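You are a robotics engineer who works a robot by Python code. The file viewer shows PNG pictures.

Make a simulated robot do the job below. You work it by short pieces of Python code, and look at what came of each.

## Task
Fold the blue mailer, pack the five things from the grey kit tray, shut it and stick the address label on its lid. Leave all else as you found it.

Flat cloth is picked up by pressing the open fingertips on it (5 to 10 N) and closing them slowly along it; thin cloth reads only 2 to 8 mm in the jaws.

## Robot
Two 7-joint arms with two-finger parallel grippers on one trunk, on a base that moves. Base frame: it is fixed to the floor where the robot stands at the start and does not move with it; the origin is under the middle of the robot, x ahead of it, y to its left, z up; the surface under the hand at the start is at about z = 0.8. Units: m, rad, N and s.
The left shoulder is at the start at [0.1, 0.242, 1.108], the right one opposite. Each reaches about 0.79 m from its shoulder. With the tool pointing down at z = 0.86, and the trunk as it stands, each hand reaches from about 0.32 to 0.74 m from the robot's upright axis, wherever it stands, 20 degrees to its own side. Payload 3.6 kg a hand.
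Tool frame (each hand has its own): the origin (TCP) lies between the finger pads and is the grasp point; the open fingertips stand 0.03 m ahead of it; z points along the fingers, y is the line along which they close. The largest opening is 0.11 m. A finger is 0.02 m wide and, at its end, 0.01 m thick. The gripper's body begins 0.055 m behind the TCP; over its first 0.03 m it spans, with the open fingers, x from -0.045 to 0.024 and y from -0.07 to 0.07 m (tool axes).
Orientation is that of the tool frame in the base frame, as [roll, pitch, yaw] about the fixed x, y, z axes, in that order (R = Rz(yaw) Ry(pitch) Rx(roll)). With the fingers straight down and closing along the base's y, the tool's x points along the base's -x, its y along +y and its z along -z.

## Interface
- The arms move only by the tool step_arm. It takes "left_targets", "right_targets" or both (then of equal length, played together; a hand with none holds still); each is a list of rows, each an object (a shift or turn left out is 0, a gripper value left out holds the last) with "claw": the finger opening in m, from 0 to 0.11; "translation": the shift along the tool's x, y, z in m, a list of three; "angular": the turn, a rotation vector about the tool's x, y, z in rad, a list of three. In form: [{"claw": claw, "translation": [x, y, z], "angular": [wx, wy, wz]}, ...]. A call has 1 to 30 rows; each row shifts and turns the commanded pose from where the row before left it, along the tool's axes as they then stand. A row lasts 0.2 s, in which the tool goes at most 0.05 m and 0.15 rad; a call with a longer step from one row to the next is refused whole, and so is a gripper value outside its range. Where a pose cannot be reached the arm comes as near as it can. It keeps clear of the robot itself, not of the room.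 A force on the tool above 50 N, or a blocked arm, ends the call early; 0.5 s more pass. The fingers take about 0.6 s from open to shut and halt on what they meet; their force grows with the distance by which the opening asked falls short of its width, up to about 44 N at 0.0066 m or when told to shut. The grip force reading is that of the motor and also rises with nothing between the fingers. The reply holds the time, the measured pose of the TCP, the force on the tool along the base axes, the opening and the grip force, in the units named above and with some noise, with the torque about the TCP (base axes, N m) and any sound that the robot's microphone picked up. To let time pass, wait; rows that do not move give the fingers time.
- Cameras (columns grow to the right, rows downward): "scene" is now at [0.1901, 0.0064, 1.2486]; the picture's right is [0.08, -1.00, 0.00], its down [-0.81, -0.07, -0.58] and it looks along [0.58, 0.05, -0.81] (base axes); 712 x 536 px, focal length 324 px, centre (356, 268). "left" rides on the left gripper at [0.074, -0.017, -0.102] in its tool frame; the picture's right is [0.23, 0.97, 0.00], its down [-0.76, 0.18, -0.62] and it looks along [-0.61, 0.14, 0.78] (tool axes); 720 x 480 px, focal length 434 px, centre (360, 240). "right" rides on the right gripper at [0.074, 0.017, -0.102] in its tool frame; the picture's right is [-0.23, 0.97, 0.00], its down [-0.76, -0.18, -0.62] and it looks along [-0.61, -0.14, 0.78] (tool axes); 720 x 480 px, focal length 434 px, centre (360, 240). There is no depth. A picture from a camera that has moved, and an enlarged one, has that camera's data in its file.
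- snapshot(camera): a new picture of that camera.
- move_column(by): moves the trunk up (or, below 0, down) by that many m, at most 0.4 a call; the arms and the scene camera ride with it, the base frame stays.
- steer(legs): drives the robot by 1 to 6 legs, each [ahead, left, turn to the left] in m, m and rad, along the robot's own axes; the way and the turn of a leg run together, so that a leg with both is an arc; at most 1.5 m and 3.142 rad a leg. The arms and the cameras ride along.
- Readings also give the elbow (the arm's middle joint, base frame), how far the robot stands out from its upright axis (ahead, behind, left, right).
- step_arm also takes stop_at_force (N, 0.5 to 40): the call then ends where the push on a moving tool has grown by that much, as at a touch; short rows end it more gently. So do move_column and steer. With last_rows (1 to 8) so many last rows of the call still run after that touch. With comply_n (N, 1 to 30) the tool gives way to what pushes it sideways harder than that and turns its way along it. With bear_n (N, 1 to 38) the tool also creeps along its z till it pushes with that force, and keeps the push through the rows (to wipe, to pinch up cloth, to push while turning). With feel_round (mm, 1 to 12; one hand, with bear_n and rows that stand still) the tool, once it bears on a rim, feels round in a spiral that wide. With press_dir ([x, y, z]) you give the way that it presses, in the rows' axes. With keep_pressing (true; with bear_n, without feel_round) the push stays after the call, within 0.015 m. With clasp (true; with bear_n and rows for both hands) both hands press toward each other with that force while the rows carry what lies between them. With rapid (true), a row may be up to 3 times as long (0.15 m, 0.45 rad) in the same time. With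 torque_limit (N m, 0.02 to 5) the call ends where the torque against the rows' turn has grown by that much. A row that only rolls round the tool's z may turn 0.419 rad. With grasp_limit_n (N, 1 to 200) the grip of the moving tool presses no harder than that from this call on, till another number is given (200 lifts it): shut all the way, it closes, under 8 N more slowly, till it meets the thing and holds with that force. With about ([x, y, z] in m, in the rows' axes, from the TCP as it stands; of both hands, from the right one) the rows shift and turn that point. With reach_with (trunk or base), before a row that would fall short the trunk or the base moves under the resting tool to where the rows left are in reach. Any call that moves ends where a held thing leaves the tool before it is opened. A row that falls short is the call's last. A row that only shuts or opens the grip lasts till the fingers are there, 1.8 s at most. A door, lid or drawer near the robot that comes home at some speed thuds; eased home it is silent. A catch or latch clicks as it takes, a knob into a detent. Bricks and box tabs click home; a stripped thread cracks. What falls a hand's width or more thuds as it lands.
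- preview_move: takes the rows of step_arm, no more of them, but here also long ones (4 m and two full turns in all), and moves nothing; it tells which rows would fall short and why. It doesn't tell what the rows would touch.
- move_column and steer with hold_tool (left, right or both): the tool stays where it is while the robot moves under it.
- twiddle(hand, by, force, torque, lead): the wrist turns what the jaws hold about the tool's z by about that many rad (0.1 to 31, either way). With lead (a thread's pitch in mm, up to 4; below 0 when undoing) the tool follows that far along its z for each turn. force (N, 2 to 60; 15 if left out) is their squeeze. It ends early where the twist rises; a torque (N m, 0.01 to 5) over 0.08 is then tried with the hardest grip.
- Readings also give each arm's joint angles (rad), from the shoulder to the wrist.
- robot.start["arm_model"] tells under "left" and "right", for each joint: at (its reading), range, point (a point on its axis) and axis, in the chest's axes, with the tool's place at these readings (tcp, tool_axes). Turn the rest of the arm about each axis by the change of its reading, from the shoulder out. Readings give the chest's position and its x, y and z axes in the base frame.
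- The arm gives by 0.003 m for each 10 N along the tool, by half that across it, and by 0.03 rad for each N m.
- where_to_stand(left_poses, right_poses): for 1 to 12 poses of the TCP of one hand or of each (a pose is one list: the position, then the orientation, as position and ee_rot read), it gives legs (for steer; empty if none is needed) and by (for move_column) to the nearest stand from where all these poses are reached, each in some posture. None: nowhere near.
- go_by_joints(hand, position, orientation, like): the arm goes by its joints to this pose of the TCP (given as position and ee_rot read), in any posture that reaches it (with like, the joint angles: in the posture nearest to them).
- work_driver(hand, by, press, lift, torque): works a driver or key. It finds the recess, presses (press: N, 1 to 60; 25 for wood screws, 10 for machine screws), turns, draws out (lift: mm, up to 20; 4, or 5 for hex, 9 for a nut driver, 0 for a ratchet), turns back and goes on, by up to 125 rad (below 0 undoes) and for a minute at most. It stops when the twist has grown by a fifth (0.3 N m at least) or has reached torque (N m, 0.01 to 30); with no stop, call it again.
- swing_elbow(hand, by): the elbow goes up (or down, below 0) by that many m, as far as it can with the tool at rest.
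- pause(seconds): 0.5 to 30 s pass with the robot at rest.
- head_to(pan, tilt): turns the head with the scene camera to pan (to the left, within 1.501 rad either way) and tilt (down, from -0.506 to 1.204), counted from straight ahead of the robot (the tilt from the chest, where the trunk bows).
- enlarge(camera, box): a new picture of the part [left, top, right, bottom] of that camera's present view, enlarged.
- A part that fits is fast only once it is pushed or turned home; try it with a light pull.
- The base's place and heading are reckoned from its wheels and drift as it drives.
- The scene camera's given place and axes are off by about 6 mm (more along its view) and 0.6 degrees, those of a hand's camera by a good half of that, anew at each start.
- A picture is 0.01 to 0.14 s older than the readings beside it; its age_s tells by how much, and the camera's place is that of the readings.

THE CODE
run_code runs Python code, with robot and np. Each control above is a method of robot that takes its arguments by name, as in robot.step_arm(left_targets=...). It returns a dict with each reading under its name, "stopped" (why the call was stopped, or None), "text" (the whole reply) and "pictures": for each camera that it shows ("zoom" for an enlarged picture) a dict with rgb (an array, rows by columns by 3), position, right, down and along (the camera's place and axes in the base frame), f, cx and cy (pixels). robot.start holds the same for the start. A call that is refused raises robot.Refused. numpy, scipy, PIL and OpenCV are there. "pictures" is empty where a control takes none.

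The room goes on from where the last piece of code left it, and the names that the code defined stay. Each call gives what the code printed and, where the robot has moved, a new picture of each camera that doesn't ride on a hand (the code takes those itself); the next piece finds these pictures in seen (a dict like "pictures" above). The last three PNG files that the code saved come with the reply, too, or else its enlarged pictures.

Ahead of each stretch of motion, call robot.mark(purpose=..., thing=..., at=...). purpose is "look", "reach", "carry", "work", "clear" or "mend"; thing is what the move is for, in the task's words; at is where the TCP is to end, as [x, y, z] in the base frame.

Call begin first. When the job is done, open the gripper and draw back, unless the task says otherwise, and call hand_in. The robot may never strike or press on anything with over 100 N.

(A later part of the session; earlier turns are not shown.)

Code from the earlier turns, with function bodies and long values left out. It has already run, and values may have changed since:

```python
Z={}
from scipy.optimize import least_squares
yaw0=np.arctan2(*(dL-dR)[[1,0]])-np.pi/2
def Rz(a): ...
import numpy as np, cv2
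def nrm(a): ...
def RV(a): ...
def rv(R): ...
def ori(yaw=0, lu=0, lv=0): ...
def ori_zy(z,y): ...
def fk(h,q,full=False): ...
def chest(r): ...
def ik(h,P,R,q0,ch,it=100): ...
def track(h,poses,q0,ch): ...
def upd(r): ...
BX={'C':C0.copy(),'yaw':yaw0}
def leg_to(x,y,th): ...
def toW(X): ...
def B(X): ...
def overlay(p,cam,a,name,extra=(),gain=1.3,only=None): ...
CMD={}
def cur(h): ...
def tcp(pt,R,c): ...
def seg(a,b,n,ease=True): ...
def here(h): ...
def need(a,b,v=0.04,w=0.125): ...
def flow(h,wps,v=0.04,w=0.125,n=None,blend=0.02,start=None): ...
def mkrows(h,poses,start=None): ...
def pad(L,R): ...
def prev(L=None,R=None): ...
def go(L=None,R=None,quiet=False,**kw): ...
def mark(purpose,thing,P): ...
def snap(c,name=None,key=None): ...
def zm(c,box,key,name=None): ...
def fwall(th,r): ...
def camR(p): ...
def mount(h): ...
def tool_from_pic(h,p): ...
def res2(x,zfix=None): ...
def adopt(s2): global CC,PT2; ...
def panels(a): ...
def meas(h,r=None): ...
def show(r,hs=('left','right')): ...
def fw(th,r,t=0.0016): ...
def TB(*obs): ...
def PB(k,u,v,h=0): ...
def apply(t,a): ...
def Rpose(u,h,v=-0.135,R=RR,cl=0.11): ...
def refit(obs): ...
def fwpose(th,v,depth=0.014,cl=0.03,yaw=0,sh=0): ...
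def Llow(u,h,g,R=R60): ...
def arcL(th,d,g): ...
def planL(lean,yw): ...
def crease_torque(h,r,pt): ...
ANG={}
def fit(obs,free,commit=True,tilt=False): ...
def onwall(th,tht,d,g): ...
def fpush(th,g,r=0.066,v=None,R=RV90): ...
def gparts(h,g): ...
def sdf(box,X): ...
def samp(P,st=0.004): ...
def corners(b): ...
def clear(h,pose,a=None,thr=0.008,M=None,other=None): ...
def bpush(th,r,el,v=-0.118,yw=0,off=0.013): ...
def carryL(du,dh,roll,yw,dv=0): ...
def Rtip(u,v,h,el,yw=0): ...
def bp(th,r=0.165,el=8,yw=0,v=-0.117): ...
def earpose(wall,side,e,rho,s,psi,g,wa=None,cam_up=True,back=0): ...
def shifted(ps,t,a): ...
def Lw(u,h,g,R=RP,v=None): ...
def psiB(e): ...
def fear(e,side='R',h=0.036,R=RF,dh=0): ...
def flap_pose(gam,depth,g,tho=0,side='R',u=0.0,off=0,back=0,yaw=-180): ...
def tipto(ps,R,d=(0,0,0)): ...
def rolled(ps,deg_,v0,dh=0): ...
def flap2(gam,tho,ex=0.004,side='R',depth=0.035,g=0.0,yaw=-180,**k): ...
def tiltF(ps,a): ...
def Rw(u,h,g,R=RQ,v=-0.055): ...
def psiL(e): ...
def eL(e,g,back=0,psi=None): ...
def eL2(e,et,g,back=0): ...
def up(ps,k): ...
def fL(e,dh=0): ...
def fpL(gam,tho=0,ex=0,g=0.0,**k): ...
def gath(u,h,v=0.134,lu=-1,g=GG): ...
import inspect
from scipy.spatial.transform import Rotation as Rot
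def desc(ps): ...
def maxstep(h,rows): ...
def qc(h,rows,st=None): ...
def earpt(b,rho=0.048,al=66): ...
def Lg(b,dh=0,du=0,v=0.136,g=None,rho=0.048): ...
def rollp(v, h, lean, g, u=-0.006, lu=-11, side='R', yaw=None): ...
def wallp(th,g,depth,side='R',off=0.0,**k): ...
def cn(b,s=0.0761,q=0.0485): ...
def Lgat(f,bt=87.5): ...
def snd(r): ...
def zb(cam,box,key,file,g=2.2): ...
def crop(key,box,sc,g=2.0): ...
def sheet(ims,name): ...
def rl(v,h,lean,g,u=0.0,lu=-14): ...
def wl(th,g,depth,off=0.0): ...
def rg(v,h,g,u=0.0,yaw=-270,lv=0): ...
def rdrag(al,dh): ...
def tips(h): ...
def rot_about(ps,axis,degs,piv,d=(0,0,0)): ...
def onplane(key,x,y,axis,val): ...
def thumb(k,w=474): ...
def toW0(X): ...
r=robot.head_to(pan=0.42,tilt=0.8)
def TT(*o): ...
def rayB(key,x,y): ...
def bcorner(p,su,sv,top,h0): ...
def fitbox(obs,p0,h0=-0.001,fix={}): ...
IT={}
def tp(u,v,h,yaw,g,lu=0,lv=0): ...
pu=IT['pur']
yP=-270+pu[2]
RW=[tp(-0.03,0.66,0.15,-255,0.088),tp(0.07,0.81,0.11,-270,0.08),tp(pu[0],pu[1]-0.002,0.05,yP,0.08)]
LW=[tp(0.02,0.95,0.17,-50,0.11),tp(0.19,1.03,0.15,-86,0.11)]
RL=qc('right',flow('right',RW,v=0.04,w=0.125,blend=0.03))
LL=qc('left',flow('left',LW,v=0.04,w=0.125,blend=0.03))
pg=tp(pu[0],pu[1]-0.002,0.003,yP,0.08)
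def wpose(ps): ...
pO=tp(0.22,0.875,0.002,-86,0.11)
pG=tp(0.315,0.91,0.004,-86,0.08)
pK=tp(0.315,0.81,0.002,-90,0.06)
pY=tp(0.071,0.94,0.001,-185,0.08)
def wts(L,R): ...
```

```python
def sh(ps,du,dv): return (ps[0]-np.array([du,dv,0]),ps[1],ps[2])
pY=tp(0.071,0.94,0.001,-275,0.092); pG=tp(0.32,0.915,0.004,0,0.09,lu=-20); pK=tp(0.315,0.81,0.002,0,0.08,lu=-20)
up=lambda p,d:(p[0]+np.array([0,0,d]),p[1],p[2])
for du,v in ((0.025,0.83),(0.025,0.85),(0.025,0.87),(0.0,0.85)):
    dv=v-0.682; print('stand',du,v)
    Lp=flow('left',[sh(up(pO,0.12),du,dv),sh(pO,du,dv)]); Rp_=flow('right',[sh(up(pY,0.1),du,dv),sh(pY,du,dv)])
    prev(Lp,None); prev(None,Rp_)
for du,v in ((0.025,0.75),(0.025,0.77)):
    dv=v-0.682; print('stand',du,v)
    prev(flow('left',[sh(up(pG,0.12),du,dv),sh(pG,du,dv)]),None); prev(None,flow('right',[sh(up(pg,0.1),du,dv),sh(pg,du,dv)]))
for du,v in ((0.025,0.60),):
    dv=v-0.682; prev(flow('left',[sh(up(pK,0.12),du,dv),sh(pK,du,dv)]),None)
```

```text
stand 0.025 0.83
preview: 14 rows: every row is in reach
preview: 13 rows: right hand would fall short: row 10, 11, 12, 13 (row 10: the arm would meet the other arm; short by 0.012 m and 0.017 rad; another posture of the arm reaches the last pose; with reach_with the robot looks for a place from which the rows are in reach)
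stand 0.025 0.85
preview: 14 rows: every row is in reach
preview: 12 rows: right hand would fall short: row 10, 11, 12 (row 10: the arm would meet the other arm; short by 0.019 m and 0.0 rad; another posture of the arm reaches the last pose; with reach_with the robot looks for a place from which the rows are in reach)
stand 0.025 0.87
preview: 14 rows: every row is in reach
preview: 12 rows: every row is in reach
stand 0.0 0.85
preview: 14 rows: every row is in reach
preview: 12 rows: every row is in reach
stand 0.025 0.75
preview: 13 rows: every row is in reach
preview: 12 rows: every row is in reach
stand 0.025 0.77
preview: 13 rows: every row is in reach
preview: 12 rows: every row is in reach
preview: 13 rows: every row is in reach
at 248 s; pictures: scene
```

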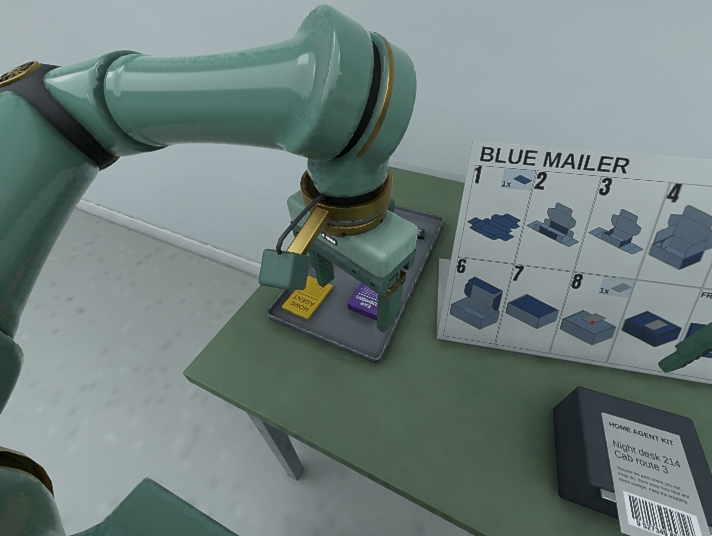

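```python
def drive(u,v,th=None):
    T=toW(np.array([u,v,0.0])); lg=leg_to(T[0],T[1],yaw0 if th is None else th)
    r=robot.steer(legs=[lg]); upd(r); CMD.clear()
    x=r['robot x, y, heading']; print('drive',np.round(lg,3),'stopped',r['stopped'],np.round(B(np.array([x[0],x[1],0.8])),3),x[2],snd(r)); return r
mark('reach','things in the grey kit tray',here('right')[0]+np.array([0.025,0.173,0]))
r=drive(-0.397,0.855)
r=robot.head_to(pan=-0.05,tilt=0.85); upd(r)
snap('scene',None,'s_t2'); snap('left','l.png','l_t2')
```

```text
drive [ 0.023  0.174 -0.01 ] stopped None [-0.396  0.851 -0.003] -0.249 []
at 251 s; pictures: scene, l.png
```

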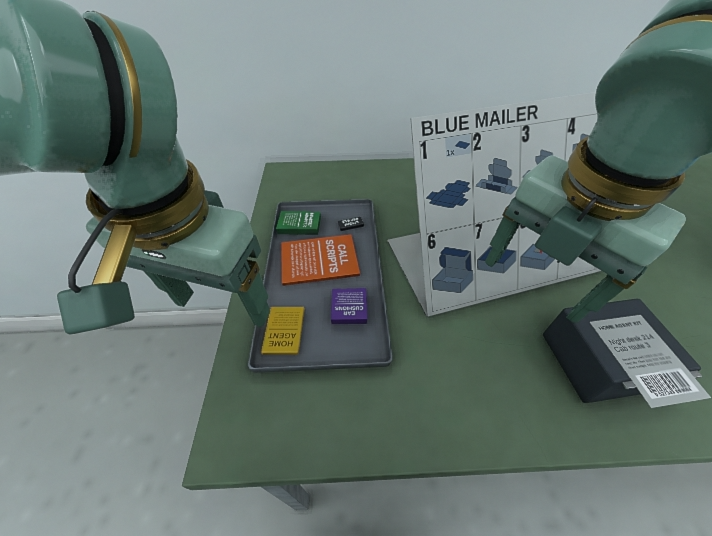

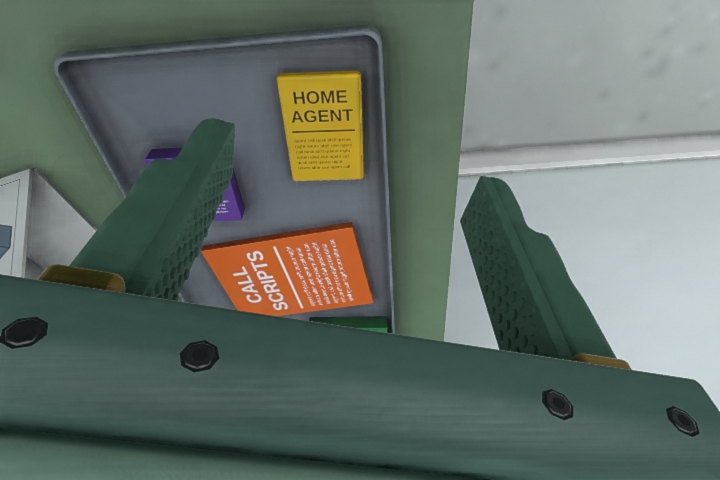

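```python
zm('scene',[258,190,398,295],'sa','z1.png'); zm('scene',[243,272,399,388],'sb','z2.png'); zm('left',[180,200,405,350],'la','z3.png')
```

```text
at 251 s; pictures: z1.png, z2.png, z3.png
```

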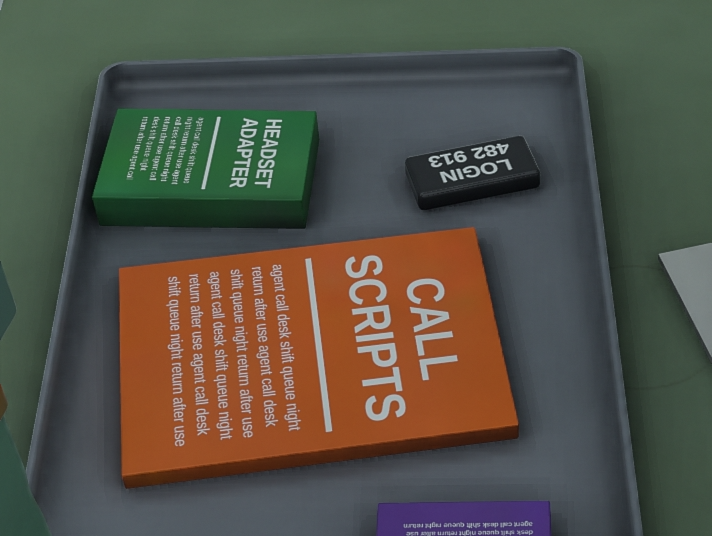

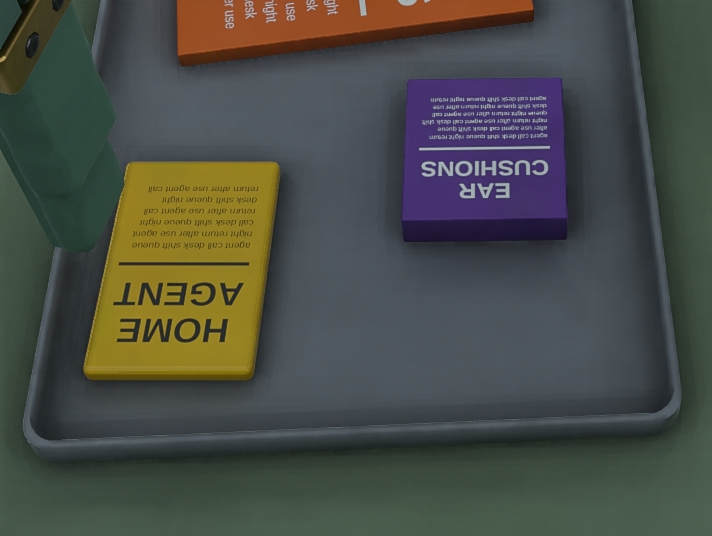

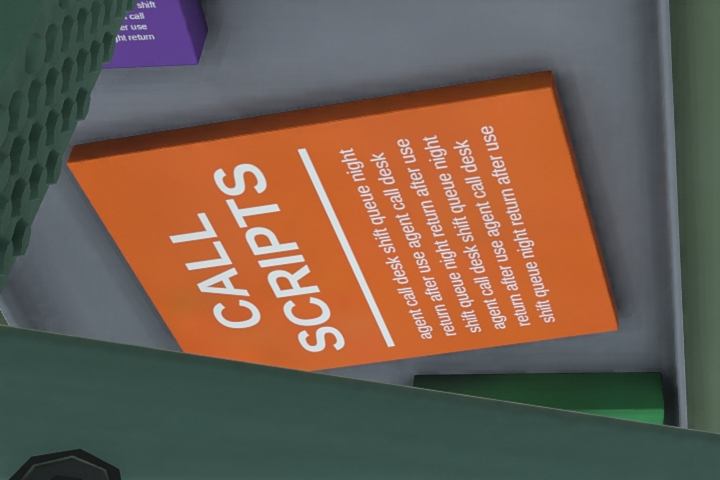

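```python
oS=[('sa',121,475,(-1,1,1)),('sa',519,423,(-1,-1,1)),('sa',473,227,(1,-1,1)),('sa',119,268,(1,1,1)),('sa',125,488,(-1,1,0)),('sa',518,437,(-1,-1,0))]
oL=[('la',68,163,(-1,-1,1)),('la',554,87,(-1,1,1)),('la',619,331,(1,1,1)),('la',552,71,(-1,1,0)),('la',72,146,(-1,-1,0))]
print('orange scene / left / both'); a=fitbox(oS,[0.22,0.88,4,0.1,0.14,0.01]); b=fitbox(oL,[0.22,0.88,4,0.1,0.14,0.01]); IT['ora']=fitbox(oS+oL,[0.22,0.88,4,0.1,0.14,0.01])
IT['gre']=fitbox([('sa',93,198,(-1,1,1)),('sa',307,199,(-1,-1,1)),('sa',317,110,(1,-1,1)),('sa',119,109,(1,1,1)),('sa',99,225,(-1,1,0)),('sa',307,228,(-1,-1,0))],[0.32,0.92,0,0.06,0.09,0.02])
IT['bla']=fitbox([('sa',416,196,(-1,1,1)),('sa',542,172,(-1,-1,1)),('sa',523,135,(1,-1,1)),('sa',404,157,(1,1,1)),('sa',418,211,(-1,1,0)),('sa',540,186,(-1,-1,0))],[0.32,0.81,10,0.025,0.055,0.01])
IT['pur']=fitbox([('sb',402,219,(-1,1,1)),('sb',568,218,(-1,-1,1)),('sb',562,78,(1,-1,1)),('sb',407,78,(1,1,1)),('sb',403,241,(-1,1,0)),('sb',566,240,(-1,-1,0))],[0.1,0.83,0,0.06,0.06,0.016])
yS=[('sb',82,369,(-1,1,1)),('sb',253,369,(-1,-1,1)),('sb',281,162,(1,-1,1)),('sb',125,162,(1,1,1)),('sb',85,380,(-1,1,0)),('sb',253,380,(-1,-1,0))]
yL=[('l_t2',276,77,(-1,-1,1)),('l_t2',361,75,(-1,1,1)),('l_t2',364,180,(1,1,1)),('l_t2',292,181,(1,-1,1)),('l_t2',277,72,(-1,-1,0)),('l_t2',360,70,(-1,1,0))]
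fitbox(yS,IT['yel']); fitbox(yL,IT['yel']); IT['yel']=fitbox(yS+yL,IT['yel'])
print('tray rim',[np.round(PB(*o,0.011),4) for o in (('sb',50,442),('sb',655,415),('sb',25,415),('sb',680,390),('sa',98,75),('sa',583,58),('sa',125,62),('sa',560,47))])
print('tray rim L',[np.round(PB('l_t2',x,y,0.011),4) for x,y in ((70,56),(368,29),(383,45),(395,330))])
```

```text
orange scene / left / both
[0.2215 0.8794 4.325  0.1046 0.1403 0.0075] res mm [0.1 0.4 0.5 0.2 0.1 0.1]
[0.2205 0.8777 4.2247 0.1054 0.1404 0.0067] res mm [0.3 0.3 0.1 0.3 0.3]
[0.2204 0.8787 4.3836 0.1048 0.1399 0.0079] res mm [1.1 0.7 0.9 0.7 1.4 1.  1.1 0.9 1.  0.9 1.5]
[ 0.3256  0.9191 -6.2653  0.0562  0.0849  0.0149] res mm [0.  1.  0.5 0.5 0.5 0.6]
[ 0.3158  0.8117 10.709   0.0249  0.0523  0.0079] res mm [0.4 0.5 0.4 0.5 0.2 0.3]
[ 0.1051  0.8297 -4.5037  0.0618  0.0581  0.0144] res mm [0.5 0.3 0.4 0.5 0.2 0.2]
[ 0.0715  0.9366 -5.2697  0.0824  0.0566  0.0072] res mm [0.5 0.4 0.3 0.3 0.3 0.7]
[ 0.0697  0.9346 -5.3417  0.0827  0.0561  0.0083] res mm [0.3 0.2 0.6 0.4 0.3 0.5]
[ 0.0694  0.9354 -5.3679  0.0815  0.0561  0.0102] res mm [0.1 0.3 0.4 0.9 1.8 2.  1.1 1.  0.3 0.7 1.  1.3]
tray rim [array([0.0062, 0.9741, 0.011 ]), array([-0.002 ,  0.7831,  0.011 ]), array([0.0161, 0.9832, 0.011 ]), array([0.0058, 0.7739, 0.011 ]), array([0.3861, 0.9692, 0.011 ]), array([0.3771, 0.7582, 0.011 ]), array([0.3942, 0.9581, 0.011 ]), array([0.3859, 0.7673, 0.011 ])]
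tray rim L [array([-0.0043,  0.7874,  0.011 ]), array([0.0026, 0.974 , 0.011 ]), array([0.013 , 0.9823, 0.011 ]), array([0.3092, 0.9707, 0.011 ])]
at 251 s; pictures: none, as the robot has not moved
```

```python
IT['ora']=np.array([0.2210,0.8785,4.3,0.105,0.140,0.0075]); IT['yel']=np.array([0.0706,0.9356,-5.3,0.0825,0.0563,0.0075])
o=IT['ora']; yO=-90+o[2]
LW=[tp(0.17,0.895,0.10,-78,0.11),tp(o[0]-0.001,o[1],0.045,yO,0.11),tp(o[0]-0.001,o[1],0.022,yO,0.11)]
LL=[(p[0],p[1],0.11) for p in flow('left',LW,v=0.04,w=0.125,blend=0.02)]
print(len(LL),maxstep('left',LL),[clear('left',p,ANG,0.03,other=here('right')) for p in LL])
if prev(LL,None):
    mark('reach','orange CALL SCRIPTS booklet',LL[-1][0])
    r=go(LL,None); snap('left','l.png','l_o1')
```

```text
12 [0.033 0.124] [[], [], [], [], [], [], [], [], [], [], [], ['tip+/table 24', 'tip-/table 24']]
preview: 12 rows: every row is in reach
t 254.2 stopped: None
  left B [0.2193 0.8784 0.0528] F [-0.2  1.3  0.5] gap 0.1098 gf 0.1 q [ 1.39  0.03 -0.96  1.01  1.71 -2.27  0.12]
   stops so far : 2, the hardest at 68 N
   left err mm [-0.7 -0.1  0.8] deg [ 0.2  0.1 -0.2]
at 254 s; pictures: scene, l.png
```

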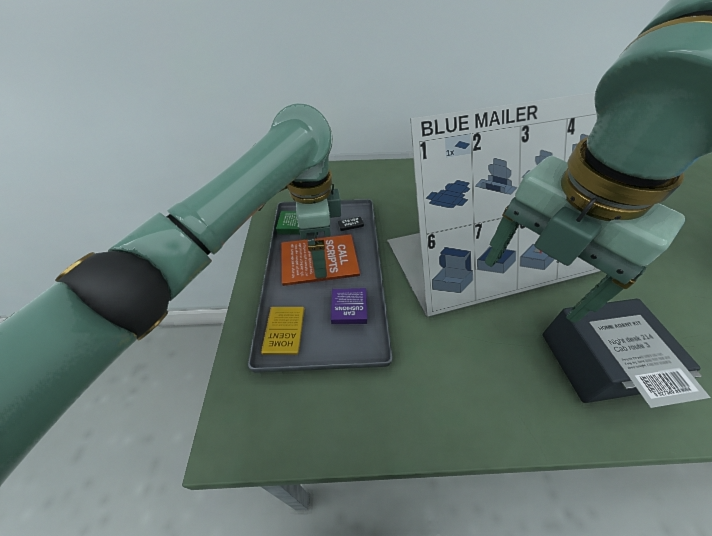

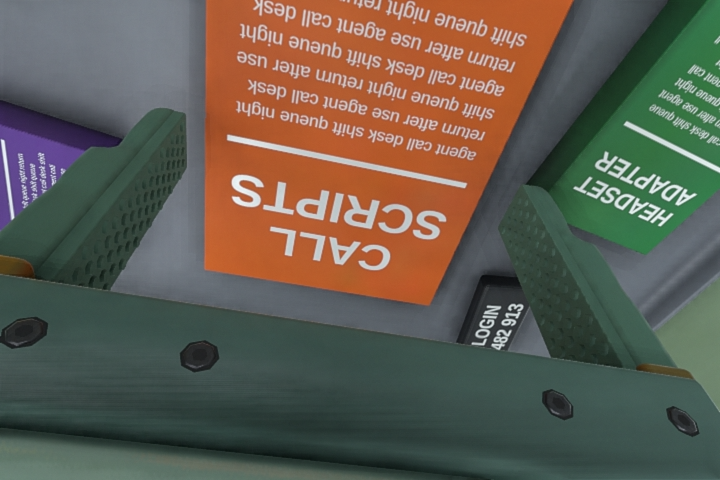

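```python
Rl=ori(yO); yv=Rl[:,1]
def along(p): return float((np.array(p)-np.array([o[0],o[1],0]))@yv)*1000
for hh in (0.0065,0.005):
    print(hh,'near',[round(along(PB('l_o1',x,y,hh)),1) for x,y in ((206,1),(204,270))],'far',[round(along(PB('l_o1',x,y,hh)),1) for x,y in ((574,1),(430,305))])
print('fingers',[round(along(PB('l_o1',x,y,0.0242)),1) for x,y in ((187,113),(187,165),(524,185),(499,228))])
print('cmd centre',along(here('left')[0]))
```

```text
0.0065 near [-56.3, -56.3] far [50.3, 50.2]
0.005 near [-56.7, -56.7] far [51.0, 50.9]
fingers [-56.9, -57.3, 54.4, 53.6]
cmd centre -0.9971851335251168
at 254 s; pictures: none, as the robot has not moved
```

```python
c=here('left'); d=-0.0015*yv
rows=[(c[0]+d+np.array([0,0,-z]),c[1],0.11) for z in (0.007,0.014,0.019,0.023,0.0265)]
r=go(rows,None,stop_at_force=3)
snap('left','l.png','l_o2')
```

```text
t 256.0 stopped: stopped in row 5 (left hand): the force on the tool changed by as much as was asked; the commanded pose now lies on the row's line, as far along as the tool got
  left B [0.2173 0.878  0.032 ] F [ 0.4 -0.5  0.3] gap 0.1098 gf 0.1 q [ 1.35  0.04 -0.96  1.02  1.65 -2.21  0.08]
   stops so far : 2, the hardest at 68 N
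   stopped in row 5 (left hand) : the force on the tool changed by as much as was asked; the commanded pose now lies on the row's line, as far along as the tool got
   left err mm [-1.2 -0.3  6.5] deg [ 0.1 -0.  -0.1]
at 256 s; pictures: scene, l.png
```

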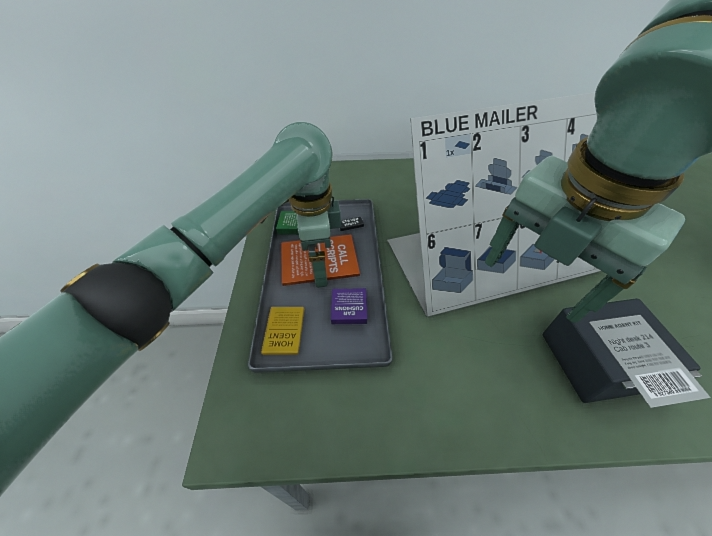

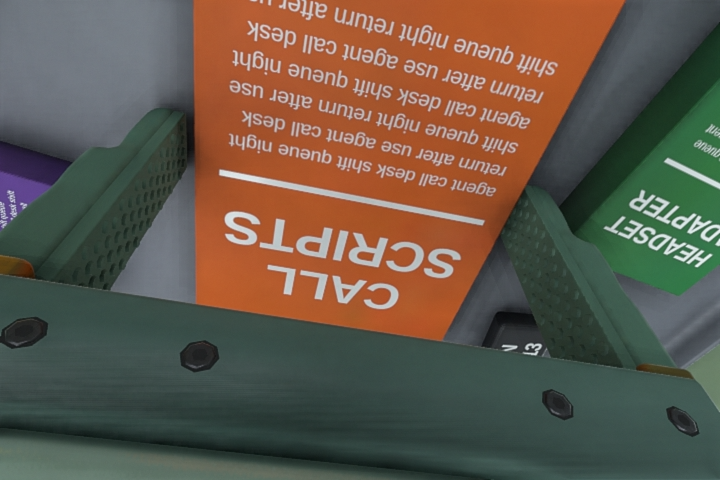

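```python
c=here('left'); print(desc(c))
g0=(c[0]+np.array([0,0,-0.0005]),c[1],0.1005)
mark('reach','orange CALL SCRIPTS booklet',g0[0])
r=go([g0,g0],None)
if 0.1<r['left_finger_gap']<0.107 and r['left_grasp_force']>12:
    LW=[(g0[0]+np.array([0,0,0.05]),g0[1],0.1005),tp(0.14,1.02,0.12,-88,0.1005),tp(0.04,1.12,0.14,-90,0.1005)]
    LL=flow('left',LW,v=0.04,w=0.125,blend=0.02)
    y=IT['yel']; yY=-270+y[2]
    RW=[tp(0.02,0.80,0.13,-262,0.096),tp(y[0],y[1]-0.003,0.06,yY,0.096),tp(y[0],y[1]-0.002,0.024,yY,0.096)]
    RL=[(p[0],p[1],0.096) for p in flow('right',RW,v=0.04,w=0.125,blend=0.02)]
    RL=[here('right')]*3+RL
    print(len(LL),len(RL),[clear('right',p,ANG,0.04,other=LL[min(i,len(LL)-1)]) for i,p in enumerate(RL)])
    if prev(LL,RL):
        mark('carry','orange CALL SCRIPTS booklet',LL[-1][0])
        r=go(LL,RL); snap('left','l.png','l_o3'); snap('right','r.png','r_y1')
```

```text
P=[0.2173 0.878  0.032 ] z=[ 0.001  0.001 -1.   ] y=[0.997 0.074 0.001] c=0.11
t 256.8 stopped: None
  left B [0.2177 0.8787 0.0313] F [-0.4  0.2  2.1] gap 0.1044 gf 26.3 q [ 1.35  0.04 -0.96  1.01  1.65 -2.21  0.07]
   stops so far : 2, the hardest at 68 N
   left err mm [ 0.4  0.6 -0.2] deg [ 0.1 -0.  -0. ]
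11 14 [[], [], [], [], [], [], [], [], [], [], [], [], [], ['tip+/table 26', 'tip-/table 26']]
preview: 14 rows: every row is in reach
t 260.1 stopped: None
  left B [0.0393 1.1224 0.1698] F [ 0.7 -0.7 -0.5] gap 0.1044 gf 26.7 q [ 1.55  1.1  -1.08  2.16  2.51 -2.35  0.37]
  right B [0.0677 0.9336 0.0537] F [ 0.8 -0.3 -0.3] gap 0.0963 gf 0.1 q [ 1.64 -0.09 -1.58  1.39 -2.33  1.88  2.51]
   stops so far : 2, the hardest at 68 N
   left err mm [-0.7  2.4 -0.2] deg [-0.   0.  -0.1]
   right err mm [-2.9 -0.  -0.3] deg [0.1 0.1 0. ]
at 260 s; pictures: scene, l.png, r.png
```

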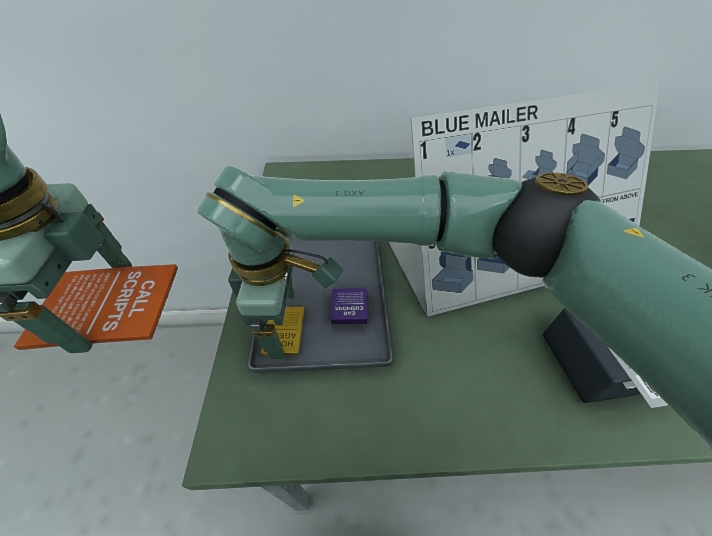

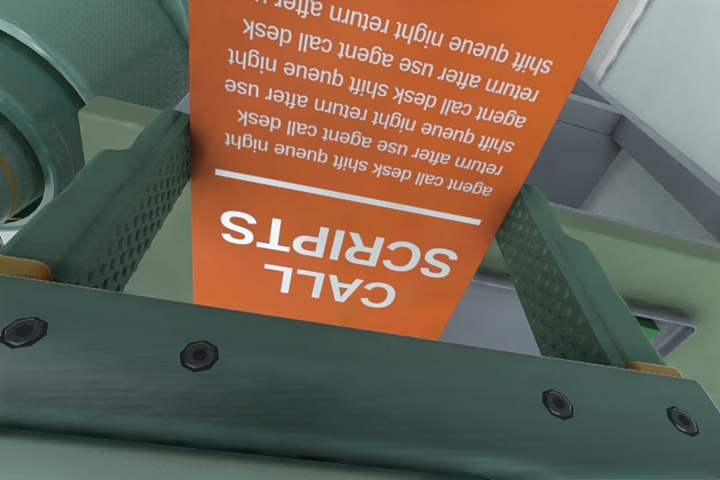

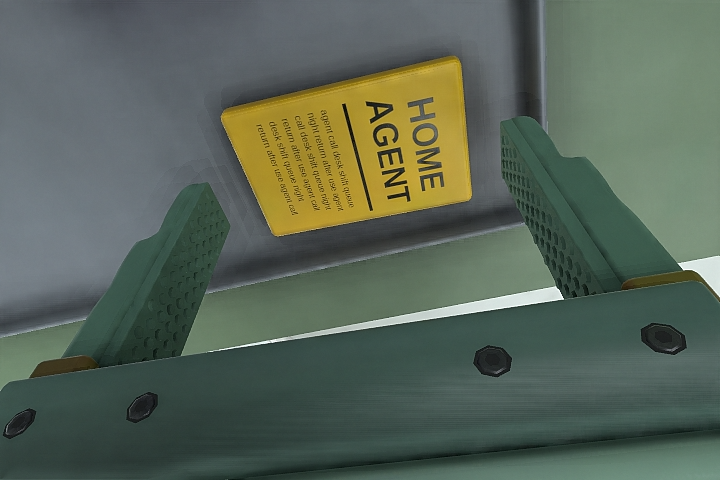

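```python
yR=[('r_y1',219,114,(1,-1,1)),('r_y1',461,58,(-1,-1,1)),('r_y1',472,200,(-1,1,1)),('r_y1',273,238,(1,1,1))]
a=fitbox(yR,IT['yel'],h0=0.0005,fix={5:0.0075})
print(np.round(PB('r_y1',540,100,0.012),4), desc(here('right')), np.round(B(np.array(Z['r_y1']['position'])),4))
print('fingers',[np.round(PB('r_y1',x,y,0.025),4) for x,y in ((209,183),(230,224),(501,121),(502,176))])
```

```text
[ 0.0683  0.9352 -5.4335  0.0829  0.0555  0.0075] res mm [0.3 0.  0.2 0.4]
[0.0025 0.9314 0.012 ] P=[0.0706 0.9336 0.054 ] z=[ 0.  0. -1.] y=[-0.996  0.092  0.   ] c=0.096 [0.0438 0.8613 0.1556]
fingers [array([0.1145, 0.9192, 0.025 ]), array([0.1163, 0.9368, 0.025 ]), array([0.0181, 0.928 , 0.025 ]), array([0.02  , 0.9477, 0.025 ])]
at 260 s; pictures: none, as the robot has not moved
```

```python
c=here('right'); d=np.array([0.0012,0.002,0])
rows=[(c[0]+d*0.7+np.array([0,0,-0.012]),c[1],0.092),(c[0]+d+np.array([0,0,-0.020]),c[1],0.092),(c[0]+d+np.array([0,0,-0.0222]),c[1],0.092),(c[0]+d+np.array([0,0,-0.0222]),c[1],0.092),(c[0]+d+np.array([0,0,-0.0222]),c[1],0.079),(c[0]+d+np.array([0,0,-0.0222]),c[1],0.079)]
mark('reach','yellow HOME AGENT badge',rows[-1][0])
r=go(None,rows)
if 0.079<r['right_finger_gap']<0.085 and r['right_grasp_force']>10:
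    g0=here('right')
    RL=flow('right',[(g0[0]+np.array([0,0,0.05]),g0[1],0.079),tp(0.0,0.78,0.125,-270,0.079)],v=0.04,w=0.125,blend=0.025)
    LL=flow('left',[tp(0.0,1.0,0.14,-90,0.1005)],v=0.04); LL=[here('left')]*2+LL
    print([clear('right',p,ANG,0.04,other=LL[min(i,len(LL)-1)]) for i,p in enumerate(RL)])
    if prev(LL,RL):
        mark('carry','yellow HOME AGENT badge and orange booklet',[0.0,0.03,0.155])
        r=go(LL,RL); snap('right','r.png','r_y2')
        print(r['stands out'],r['right_elbow'],r['left_elbow'])
```

```text
t 261.6 stopped: None
  right B [0.0704 0.9363 0.0328] F [ 0.1 -0.7  1. ] gap 0.0831 gf 25.6 q [ 1.6  -0.1  -1.6   1.35 -2.34  1.84  2.5 ]
   left_mean force : [-0.2, 0.17, -0.81]
   right_mean force : [-0.25, -0.21, 0.14]
   stops so far : 2, the hardest at 68 N
   right err mm [-1.4  0.7  1. ] deg [ 0.   0.1 -0. ]
[['tip+/table 32', 'tip-/table 32'], [], [], [], [], [], []]
preview: 7 rows: every row is in reach
t 263.5 stopped: None
  left B [-0.0001  1.0006  0.1696] F [-0.2  0.1 -0.7] gap 0.1044 gf 26.2 q [ 1.68  0.77 -1.24  2.27  2.5  -2.28  0.78]
  right B [-0.0027  0.7802  0.1561] F [-0.4 -0.6  0.9] gap 0.0831 gf 25.8 q [ 1.81  0.43 -1.45  2.1  -2.18  2.06  2.52]
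   stops so far : 2, the hardest at 68 N
   left err mm [-0.1  0.6 -0.4] deg [-0.  0.  0.]
   right err mm [-2.7  0.2  1.1] deg [0.  0.2 0.2]
[0.468, 0.314, 0.51, 0.405] [0.5739, 0.2747, 1.1163] [0.7133, 1.0501, 1.0915]
at 263 s; pictures: scene, r.png
```

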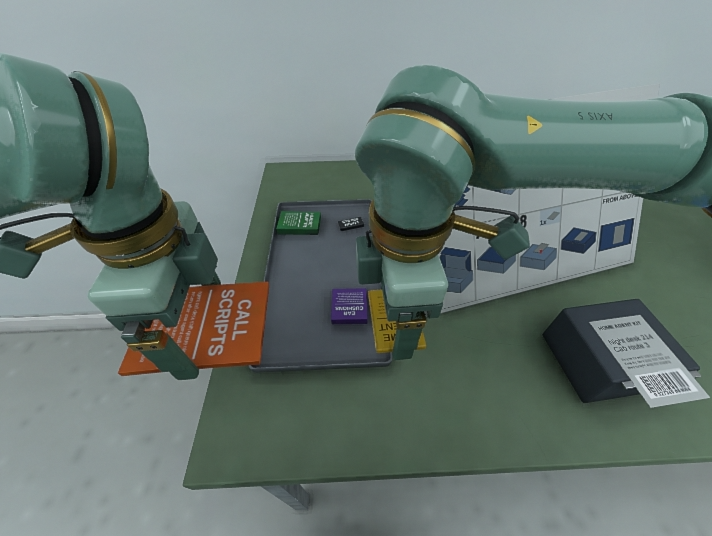

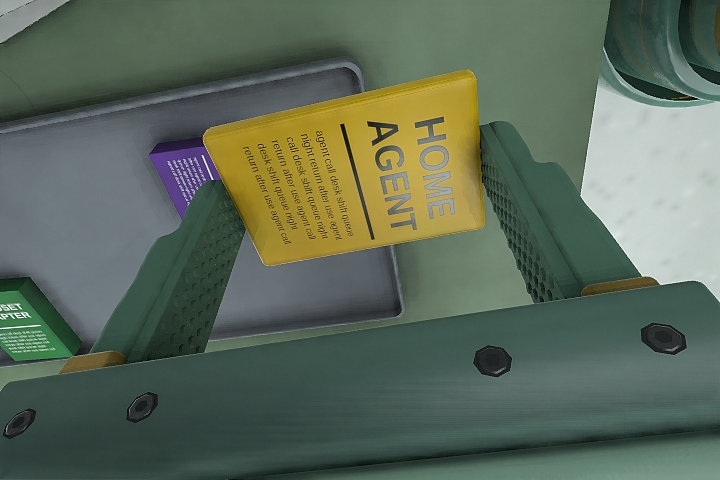

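```python
r=drive(-0.44,0.10)
print(desc(here('left')),desc(here('right')),r['left_finger_gap'],r['right_finger_gap'])
snap('scene',None,'s_b2'); snap('left','l.png','l_b2'); snap('right','r.png','r_b2')
overlay(Z['s_b2'],'scene',ANG,'os.png')
```

```text
drive [-0.02  -0.752  0.006] stopped None [-0.434  0.105 -0.003] -0.242 []
P=[-0.0401  0.2574  0.1684] z=[-0.    -0.004 -1.   ] y=[ 1.     0.001 -0.   ] c=0.1005 P=[-0.042   0.0375  0.1544] z=[-0.004 -0.003 -1.   ] y=[-1.    -0.001  0.004] c=0.079 0.1044 0.0831
at 268 s; pictures: scene, l.png, r.png, os.png
```

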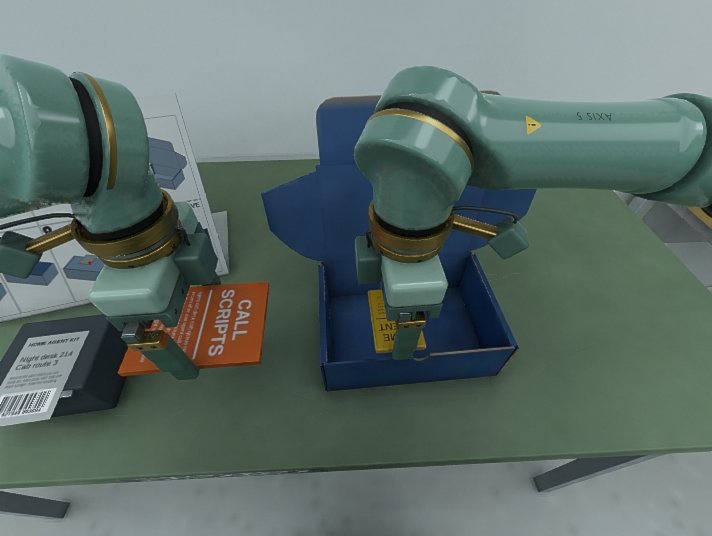

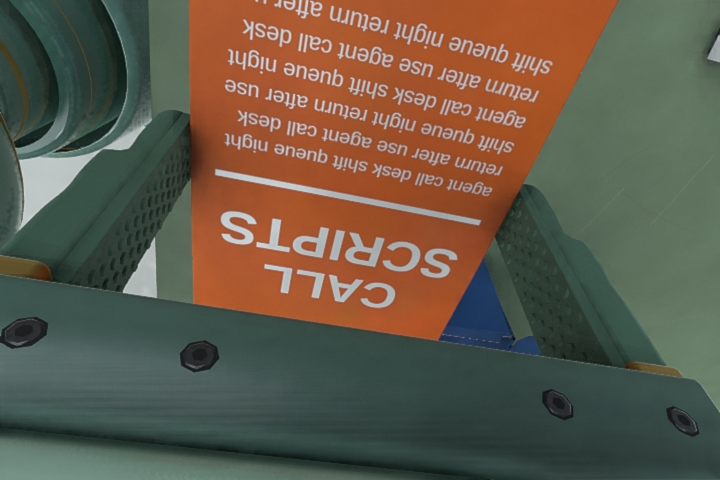

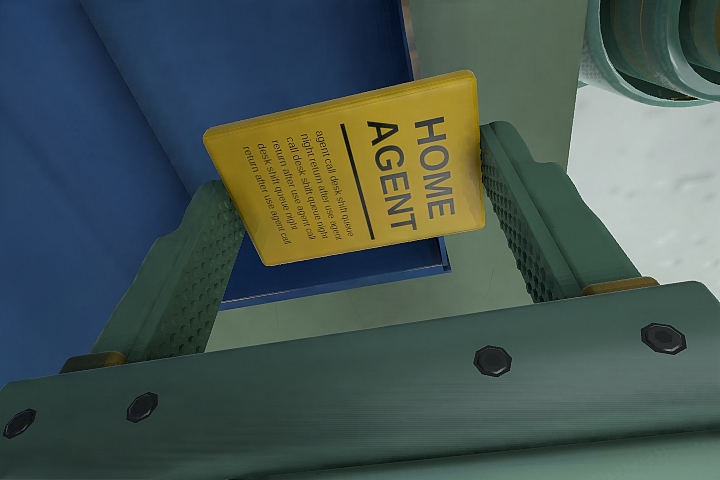

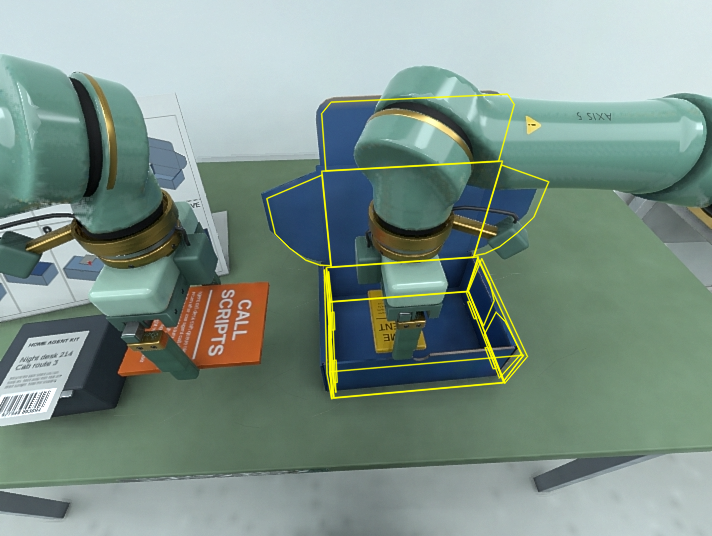

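```python
zb('scene',[300,235,530,408],'zb1','z1.png',1.7)
```

```text
at 268 s; pictures: z1.png
```

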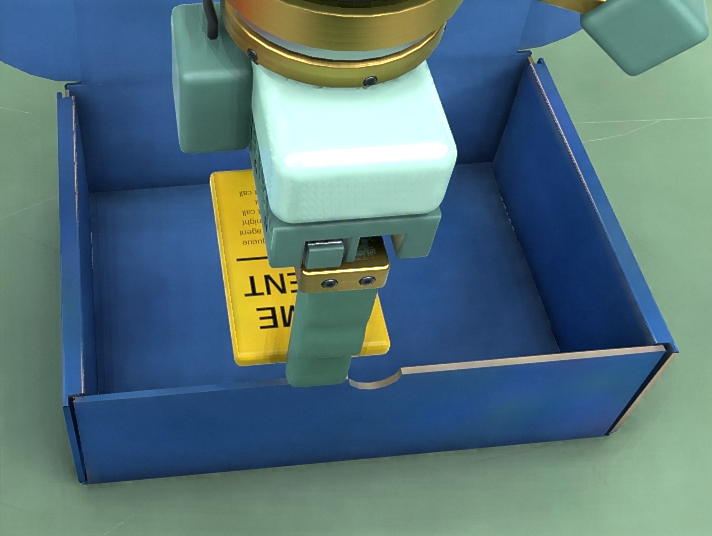

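```python
obs=[('zb1',73,399,'F',1),('zb1',666,347,'F',2),('zb1',86,482,'F',0),('zb1',608,434,'F',3),('zb1',66,86,'B',1),('zb1',531,53,'B',2),('s_b2',262,194,'wL',5),('s_b2',316,166,'lid',1),('r_b2',445,266,'F',1)]
f=fit(obs,['F','B'],commit=True)
print(desc(here('left')),desc(here('right')))
pY2=tp(0.006,-0.073,0.003,-270,0.079)
RL=flow('right',[tp(0.004,-0.068,0.105,-270,0.079),tp(0.006,-0.073,0.06,-270,0.079),tp(0.006,-0.073,0.010,-270,0.079)],v=0.035,w=0.125,blend=0.012)
for p in RL+[tp(0.006,-0.073,0.001,-270,0.091)]: print(np.round(p[0],3),clear('right',(p[0],p[1],max(p[2],0.083)),ANG,0.015))
overlay(Z['r_b2'],'right',ANG,'or.png')
```

```text
{'x': 10.3, 'y': 6.2, 'yaw': 0.2, 'F': 91.3, 'B': 85.2} res px [1.6 0.9 3.6 3.8 0.4 0.7 0.2 0.8 2.3]
P=[-0.0494  0.2514  0.1684] z=[-0.    -0.004 -1.   ] y=[ 1.    -0.003 -0.   ] c=0.1005 P=[-0.0522  0.0315  0.1544] z=[-0.004 -0.003 -1.   ] y=[-1.     0.003  0.004] c=0.079
[-0.04  0.01  0.15] []
[-0.025 -0.016  0.145] []
[-0.009 -0.045  0.14 ] []
[ 0.004 -0.068  0.128] []
[ 0.006 -0.072  0.096] []
[ 0.006 -0.073  0.066] []
[ 0.006 -0.073  0.04 ] ['tip+/base 10', 'tip-/base 10', 'body/lid 14', 'tip+/table 12', 'tip-/table 12']
[ 0.006 -0.073  0.031] ['tip+/base 1', 'tip-/base 1', 'brk-/B 14', 'body/B 13', 'brk-/lid 15', 'body/lid 13', 'tip+/table 3', 'tip-/table 3']
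at 268 s; pictures: or.png
```

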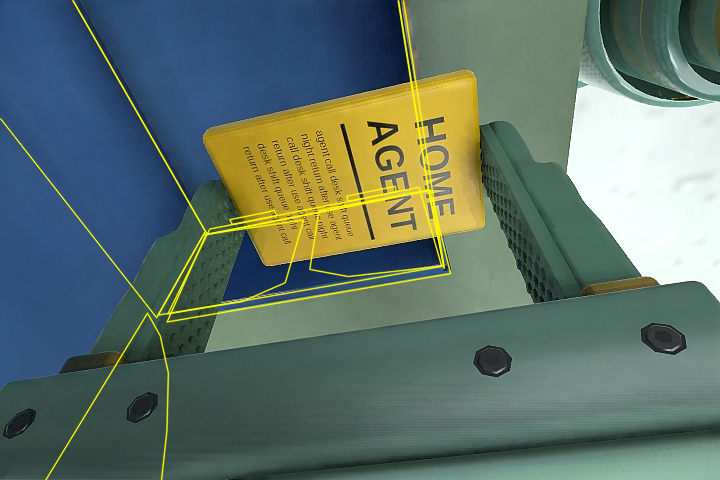

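```python
mark('carry','yellow HOME AGENT badge',tp(0.006,-0.073,0.002,-270,0.079)[0])
r=go(None,RL+[tp(0.006,-0.073,0.005,-270,0.079),tp(0.006,-0.073,0.0018,-270,0.079)])
snap('right','r.png','r_y3')
```

```text
t 269.9 stopped: None
  right B [ 0.0058 -0.0736  0.0327] F [2.  0.  2.6] gap 0.0831 gf 26.0 q [ 1.59  0.73 -1.6   2.   -2.34  1.79  2.26]
   stops so far : 2, the hardest at 68 N
   right err mm [-0.2 -0.6  0.9] deg [ 0.1 -0.  -0.2]
at 270 s; pictures: scene, r.png
```

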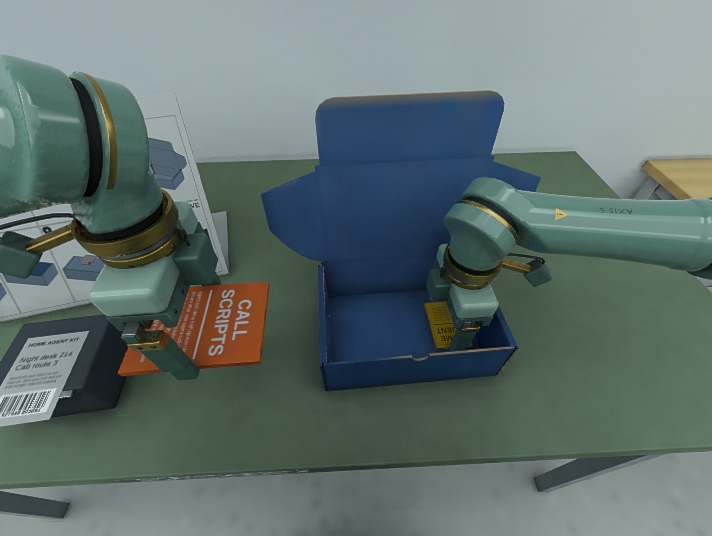

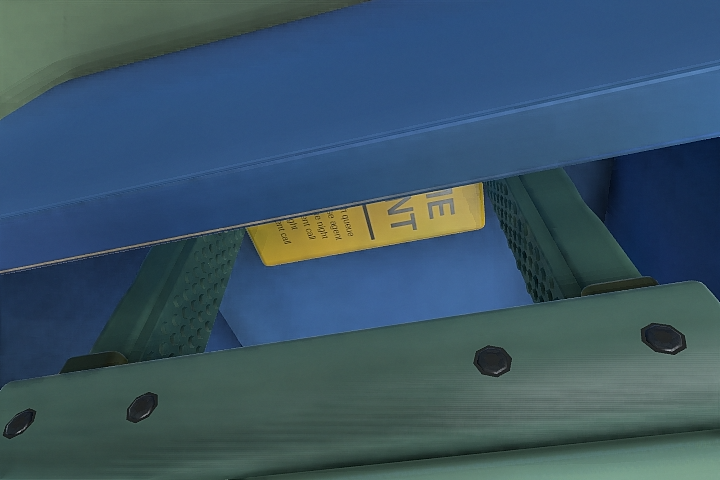

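```python
c=here('right'); r0=(c[0]+np.array([0,0,0.0005]),c[1],0.092)
RL=[r0,r0]+flow('right',[tp(0.004,-0.075,0.115,-270,0.092),tp(-0.045,-0.19,0.135,-270,0.092)],v=0.04,blend=0.015,start=r0)
RL=[(p[0],p[1],0.092) for p in RL]
gL=0.1005
LL=[here('left')]*5+flow('left',[tp(0.0,0.06,0.128,-90,gL),tp(0.004,0.034,0.105,-90,gL),tp(0.0045,0.034,0.012,-90,gL)],v=0.035,blend=0.012)+[tp(0.0045,0.034,0.005,-90,gL),tp(0.0045,0.034,0.0008,-90,gL)]
for i,p in enumerate(LL): print(np.round(p[0],3),np.round(RL[min(i,len(RL)-1)][0],3),clear('left',(p[0],p[1],0.105),ANG,0.012,other=RL[min(i,len(RL)-1)]))
if prev(LL,RL):
    mark('carry','orange CALL SCRIPTS booklet',LL[-1][0])
    r=go(LL,RL); snap('left','l.png','l_o4')
```

```text
[-0.049  0.25   0.169] [ 0.006 -0.073  0.032] []
[-0.049  0.25   0.169] [ 0.006 -0.073  0.032] []
[-0.049  0.25   0.169] [ 0.005 -0.074  0.061] []
[-0.049  0.25   0.169] [ 0.005 -0.074  0.095] []
[-0.049  0.25   0.169] [ 0.004 -0.075  0.132] []
[-0.043  0.227  0.168] [-0.006 -0.099  0.149] []
[-0.036  0.2    0.166] [-0.021 -0.133  0.155] []
[-0.029  0.171  0.164] [-0.034 -0.164  0.16 ] []
[-0.021  0.141  0.163] [-0.045 -0.19   0.165] []
[-0.013  0.109  0.161] [-0.045 -0.19   0.165] []
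[-0.004  0.077  0.159] [-0.045 -0.19   0.165] []
[0.002 0.049 0.148] [-0.045 -0.19   0.165] []
[0.004 0.034 0.123] [-0.045 -0.19   0.165] []
[0.004 0.034 0.093] [-0.045 -0.19   0.165] []
[0.004 0.034 0.066] [-0.045 -0.19   0.165] []
[0.004 0.034 0.042] [-0.045 -0.19   0.165] ['tip+/base 12', 'tip-/base 12', 'brk-/F 10', 'fing+/B 12', 'brk+/B 10', 'brk+/lid 10']
[0.004 0.034 0.035] [-0.045 -0.19   0.165] ['tip+/base 5', 'tip-/base 5', 'brk-/F 10', 'fing+/B 11', 'brk+/B 9', 'brk+/lid 9', 'tip+/table 7', 'tip-/table 7']
[0.004 0.034 0.031] [-0.045 -0.19   0.165] ['tip+/base 1', 'tip-/base 1', 'brk-/F 10', 'fing+/B 11', 'brk+/B 9', 'brk+/lid 9', 'tip+/table 3', 'tip-/table 3']
preview: 18 rows: every row is in reach
t 274.0 stopped: None
  left B [0.0034 0.0339 0.0294] F [ 0.3  0.4 -0.1] gap 0.1044 gf 26.6 q [ 1.37  0.05 -1.36  1.58  1.9  -2.17  0.66]
  right B [-0.0452 -0.1911  0.1669] F [ 0.7 -0.1 -0.4] gap 0.0919 gf 0.0 q [ 1.89  1.17 -1.49  2.23 -2.14  2.07  1.92]
   stops so far : 2, the hardest at 68 N
   left err mm [-1.1 -0.1 -1.4] deg [-0.   0.1 -0.3]
   right err mm [-0.2 -1.1  1.9] deg [ 0.1 -0.  -0.1]
at 274 s; pictures: scene, l.png
```

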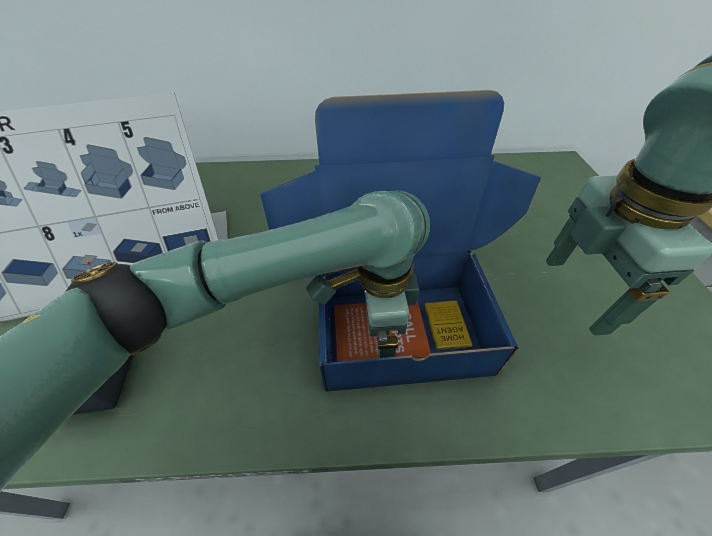

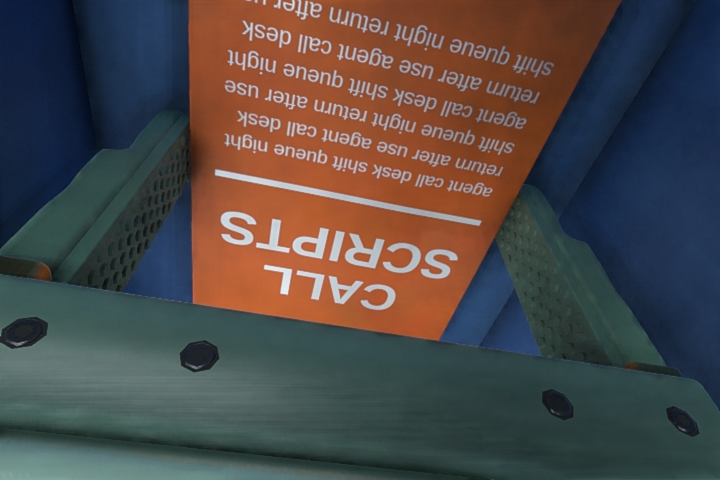

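```python
c=here('left'); l0=(c[0],c[1],0.11)
LL=[l0,l0]+[(p[0],p[1],0.11) for p in flow('left',[tp(0.004,0.034,0.112,-90,0.11),tp(-0.02,0.22,0.135,-94,0.11)],v=0.04,blend=0.015,start=l0)]
LL=LL[:7]+[(p[0],p[1],0.076) for p in LL[7:]]
print([(round(p[0][1],3),round(p[0][2],3),p[2]) for p in LL])
mark('clear','orange CALL SCRIPTS booklet',LL[-1][0])
r=go(LL,None)
zb('scene',[300,235,530,408],'zb2','z1.png',1.5)
def stand_now():
    x=r['robot x, y, heading']; return B(np.array([x[0],x[1],0.8]))[:2], x[2]-BX['yaw']
def as_if(ps,u,v,dth):
    (u0,v0),t0=stand_now(); t1=yaw0+np.radians(dth)-BX['yaw']
    Q=Rz(t0-t1); return (np.array([u0,v0,0])+Q@(ps[0]-np.array([u,v,0])),Q@ps[1],ps[2])
g_=IT['gre']; p_=IT['pur']; k_=IT['bla']
pG=tp(g_[0],g_[1],0.003,-90+g_[2],0.076); pP=tp(p_[0],p_[1],0.003,-270+p_[2],0.08); pK=tp(k_[0],k_[1],0.001,-90+k_[2],0.045)
for st in ((-0.39,0.76,-8),(-0.39,0.76,-12),(-0.38,0.74,-8)):
    print(st); prev(flow('left',[as_if(up(pG,0.08),*st),as_if(pG,*st)]),flow('right',[as_if(up(pP,0.08),st[0],st[1]+0.0,st[2])],n=None) and None)
    prev(None,flow('right',[as_if(up(pP,0.08),*st),as_if(pP,*st)]))
```

```text
[(np.float64(0.034), np.float64(0.031), 0.11), (np.float64(0.034), np.float64(0.031), 0.11), (np.float64(0.034), np.float64(0.058), 0.11), (np.float64(0.034), np.float64(0.09), 0.11), (np.float64(0.034), np.float64(0.125), 0.11), (np.float64(0.054), np.float64(0.144), 0.11), (np.float64(0.091), np.float64(0.149), 0.11), (np.float64(0.127), np.float64(0.153), 0.076), (np.float64(0.161), np.float64(0.158), 0.076), (np.float64(0.193), np.float64(0.162), 0.076), (np.float64(0.22), np.float64(0.165), 0.076)]
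t 276.9 stopped: None
  left B [-0.02    0.2232  0.1647] F [-0.5 -0.7 -0.7] gap 0.0762 gf 0.1 q [ 1.67  0.65 -1.25  2.13  2.47 -2.31  0.71]
   stops so far : 2, the hardest at 68 N
   left err mm [-0.   3.2 -0.3] deg [-0.1  0.2 -0.2]
(-0.39, 0.76, -8)
preview: 11 rows: every row is in reach
preview: 15 rows: right hand would fall short: row 10, 11, 12, 13, 14, 15 (row 10: the arm would meet the other arm; short by 0.005 m and 0.0 rad; no clear posture reaches the last pose from here; it does with the base 0.0 m ahead and 0.1 to the left; it does with the tool turned by [0.524, -0.07, 0.0] rad about the base axes; with reach_with the robot looks for a place from which the rows are in reach)
(-0.39, 0.76, -12)
preview: 11 rows: every row is in reach
preview: 16 rows: right hand would fall short: row 10, 11, 12, 13, 14, 16 (row 10: the arm would meet the other arm; short by 0.012 m and 0.0 rad; no clear posture reaches the last pose from here; it does with the base 0.1 m ahead and 0.0 to the left and the trunk moved by -0.15; with reach_with the robot looks for a place from which the rows are in reach)
(-0.38, 0.74, -8)
preview: 11 rows: every row is in reach
preview: 16 rows: right hand would fall short: row 11, 12, 13, 14, 15, 16 (row 11: the arm would meet the other arm; short by 0.037 m and 0.0 rad; no clear posture reaches the last pose from here; it does with the base -0.071 m ahead and 0.071 to the left; with reach_with the robot looks for a place from which the rows are in reach)
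at 277 s; pictures: scene, z1.png
```

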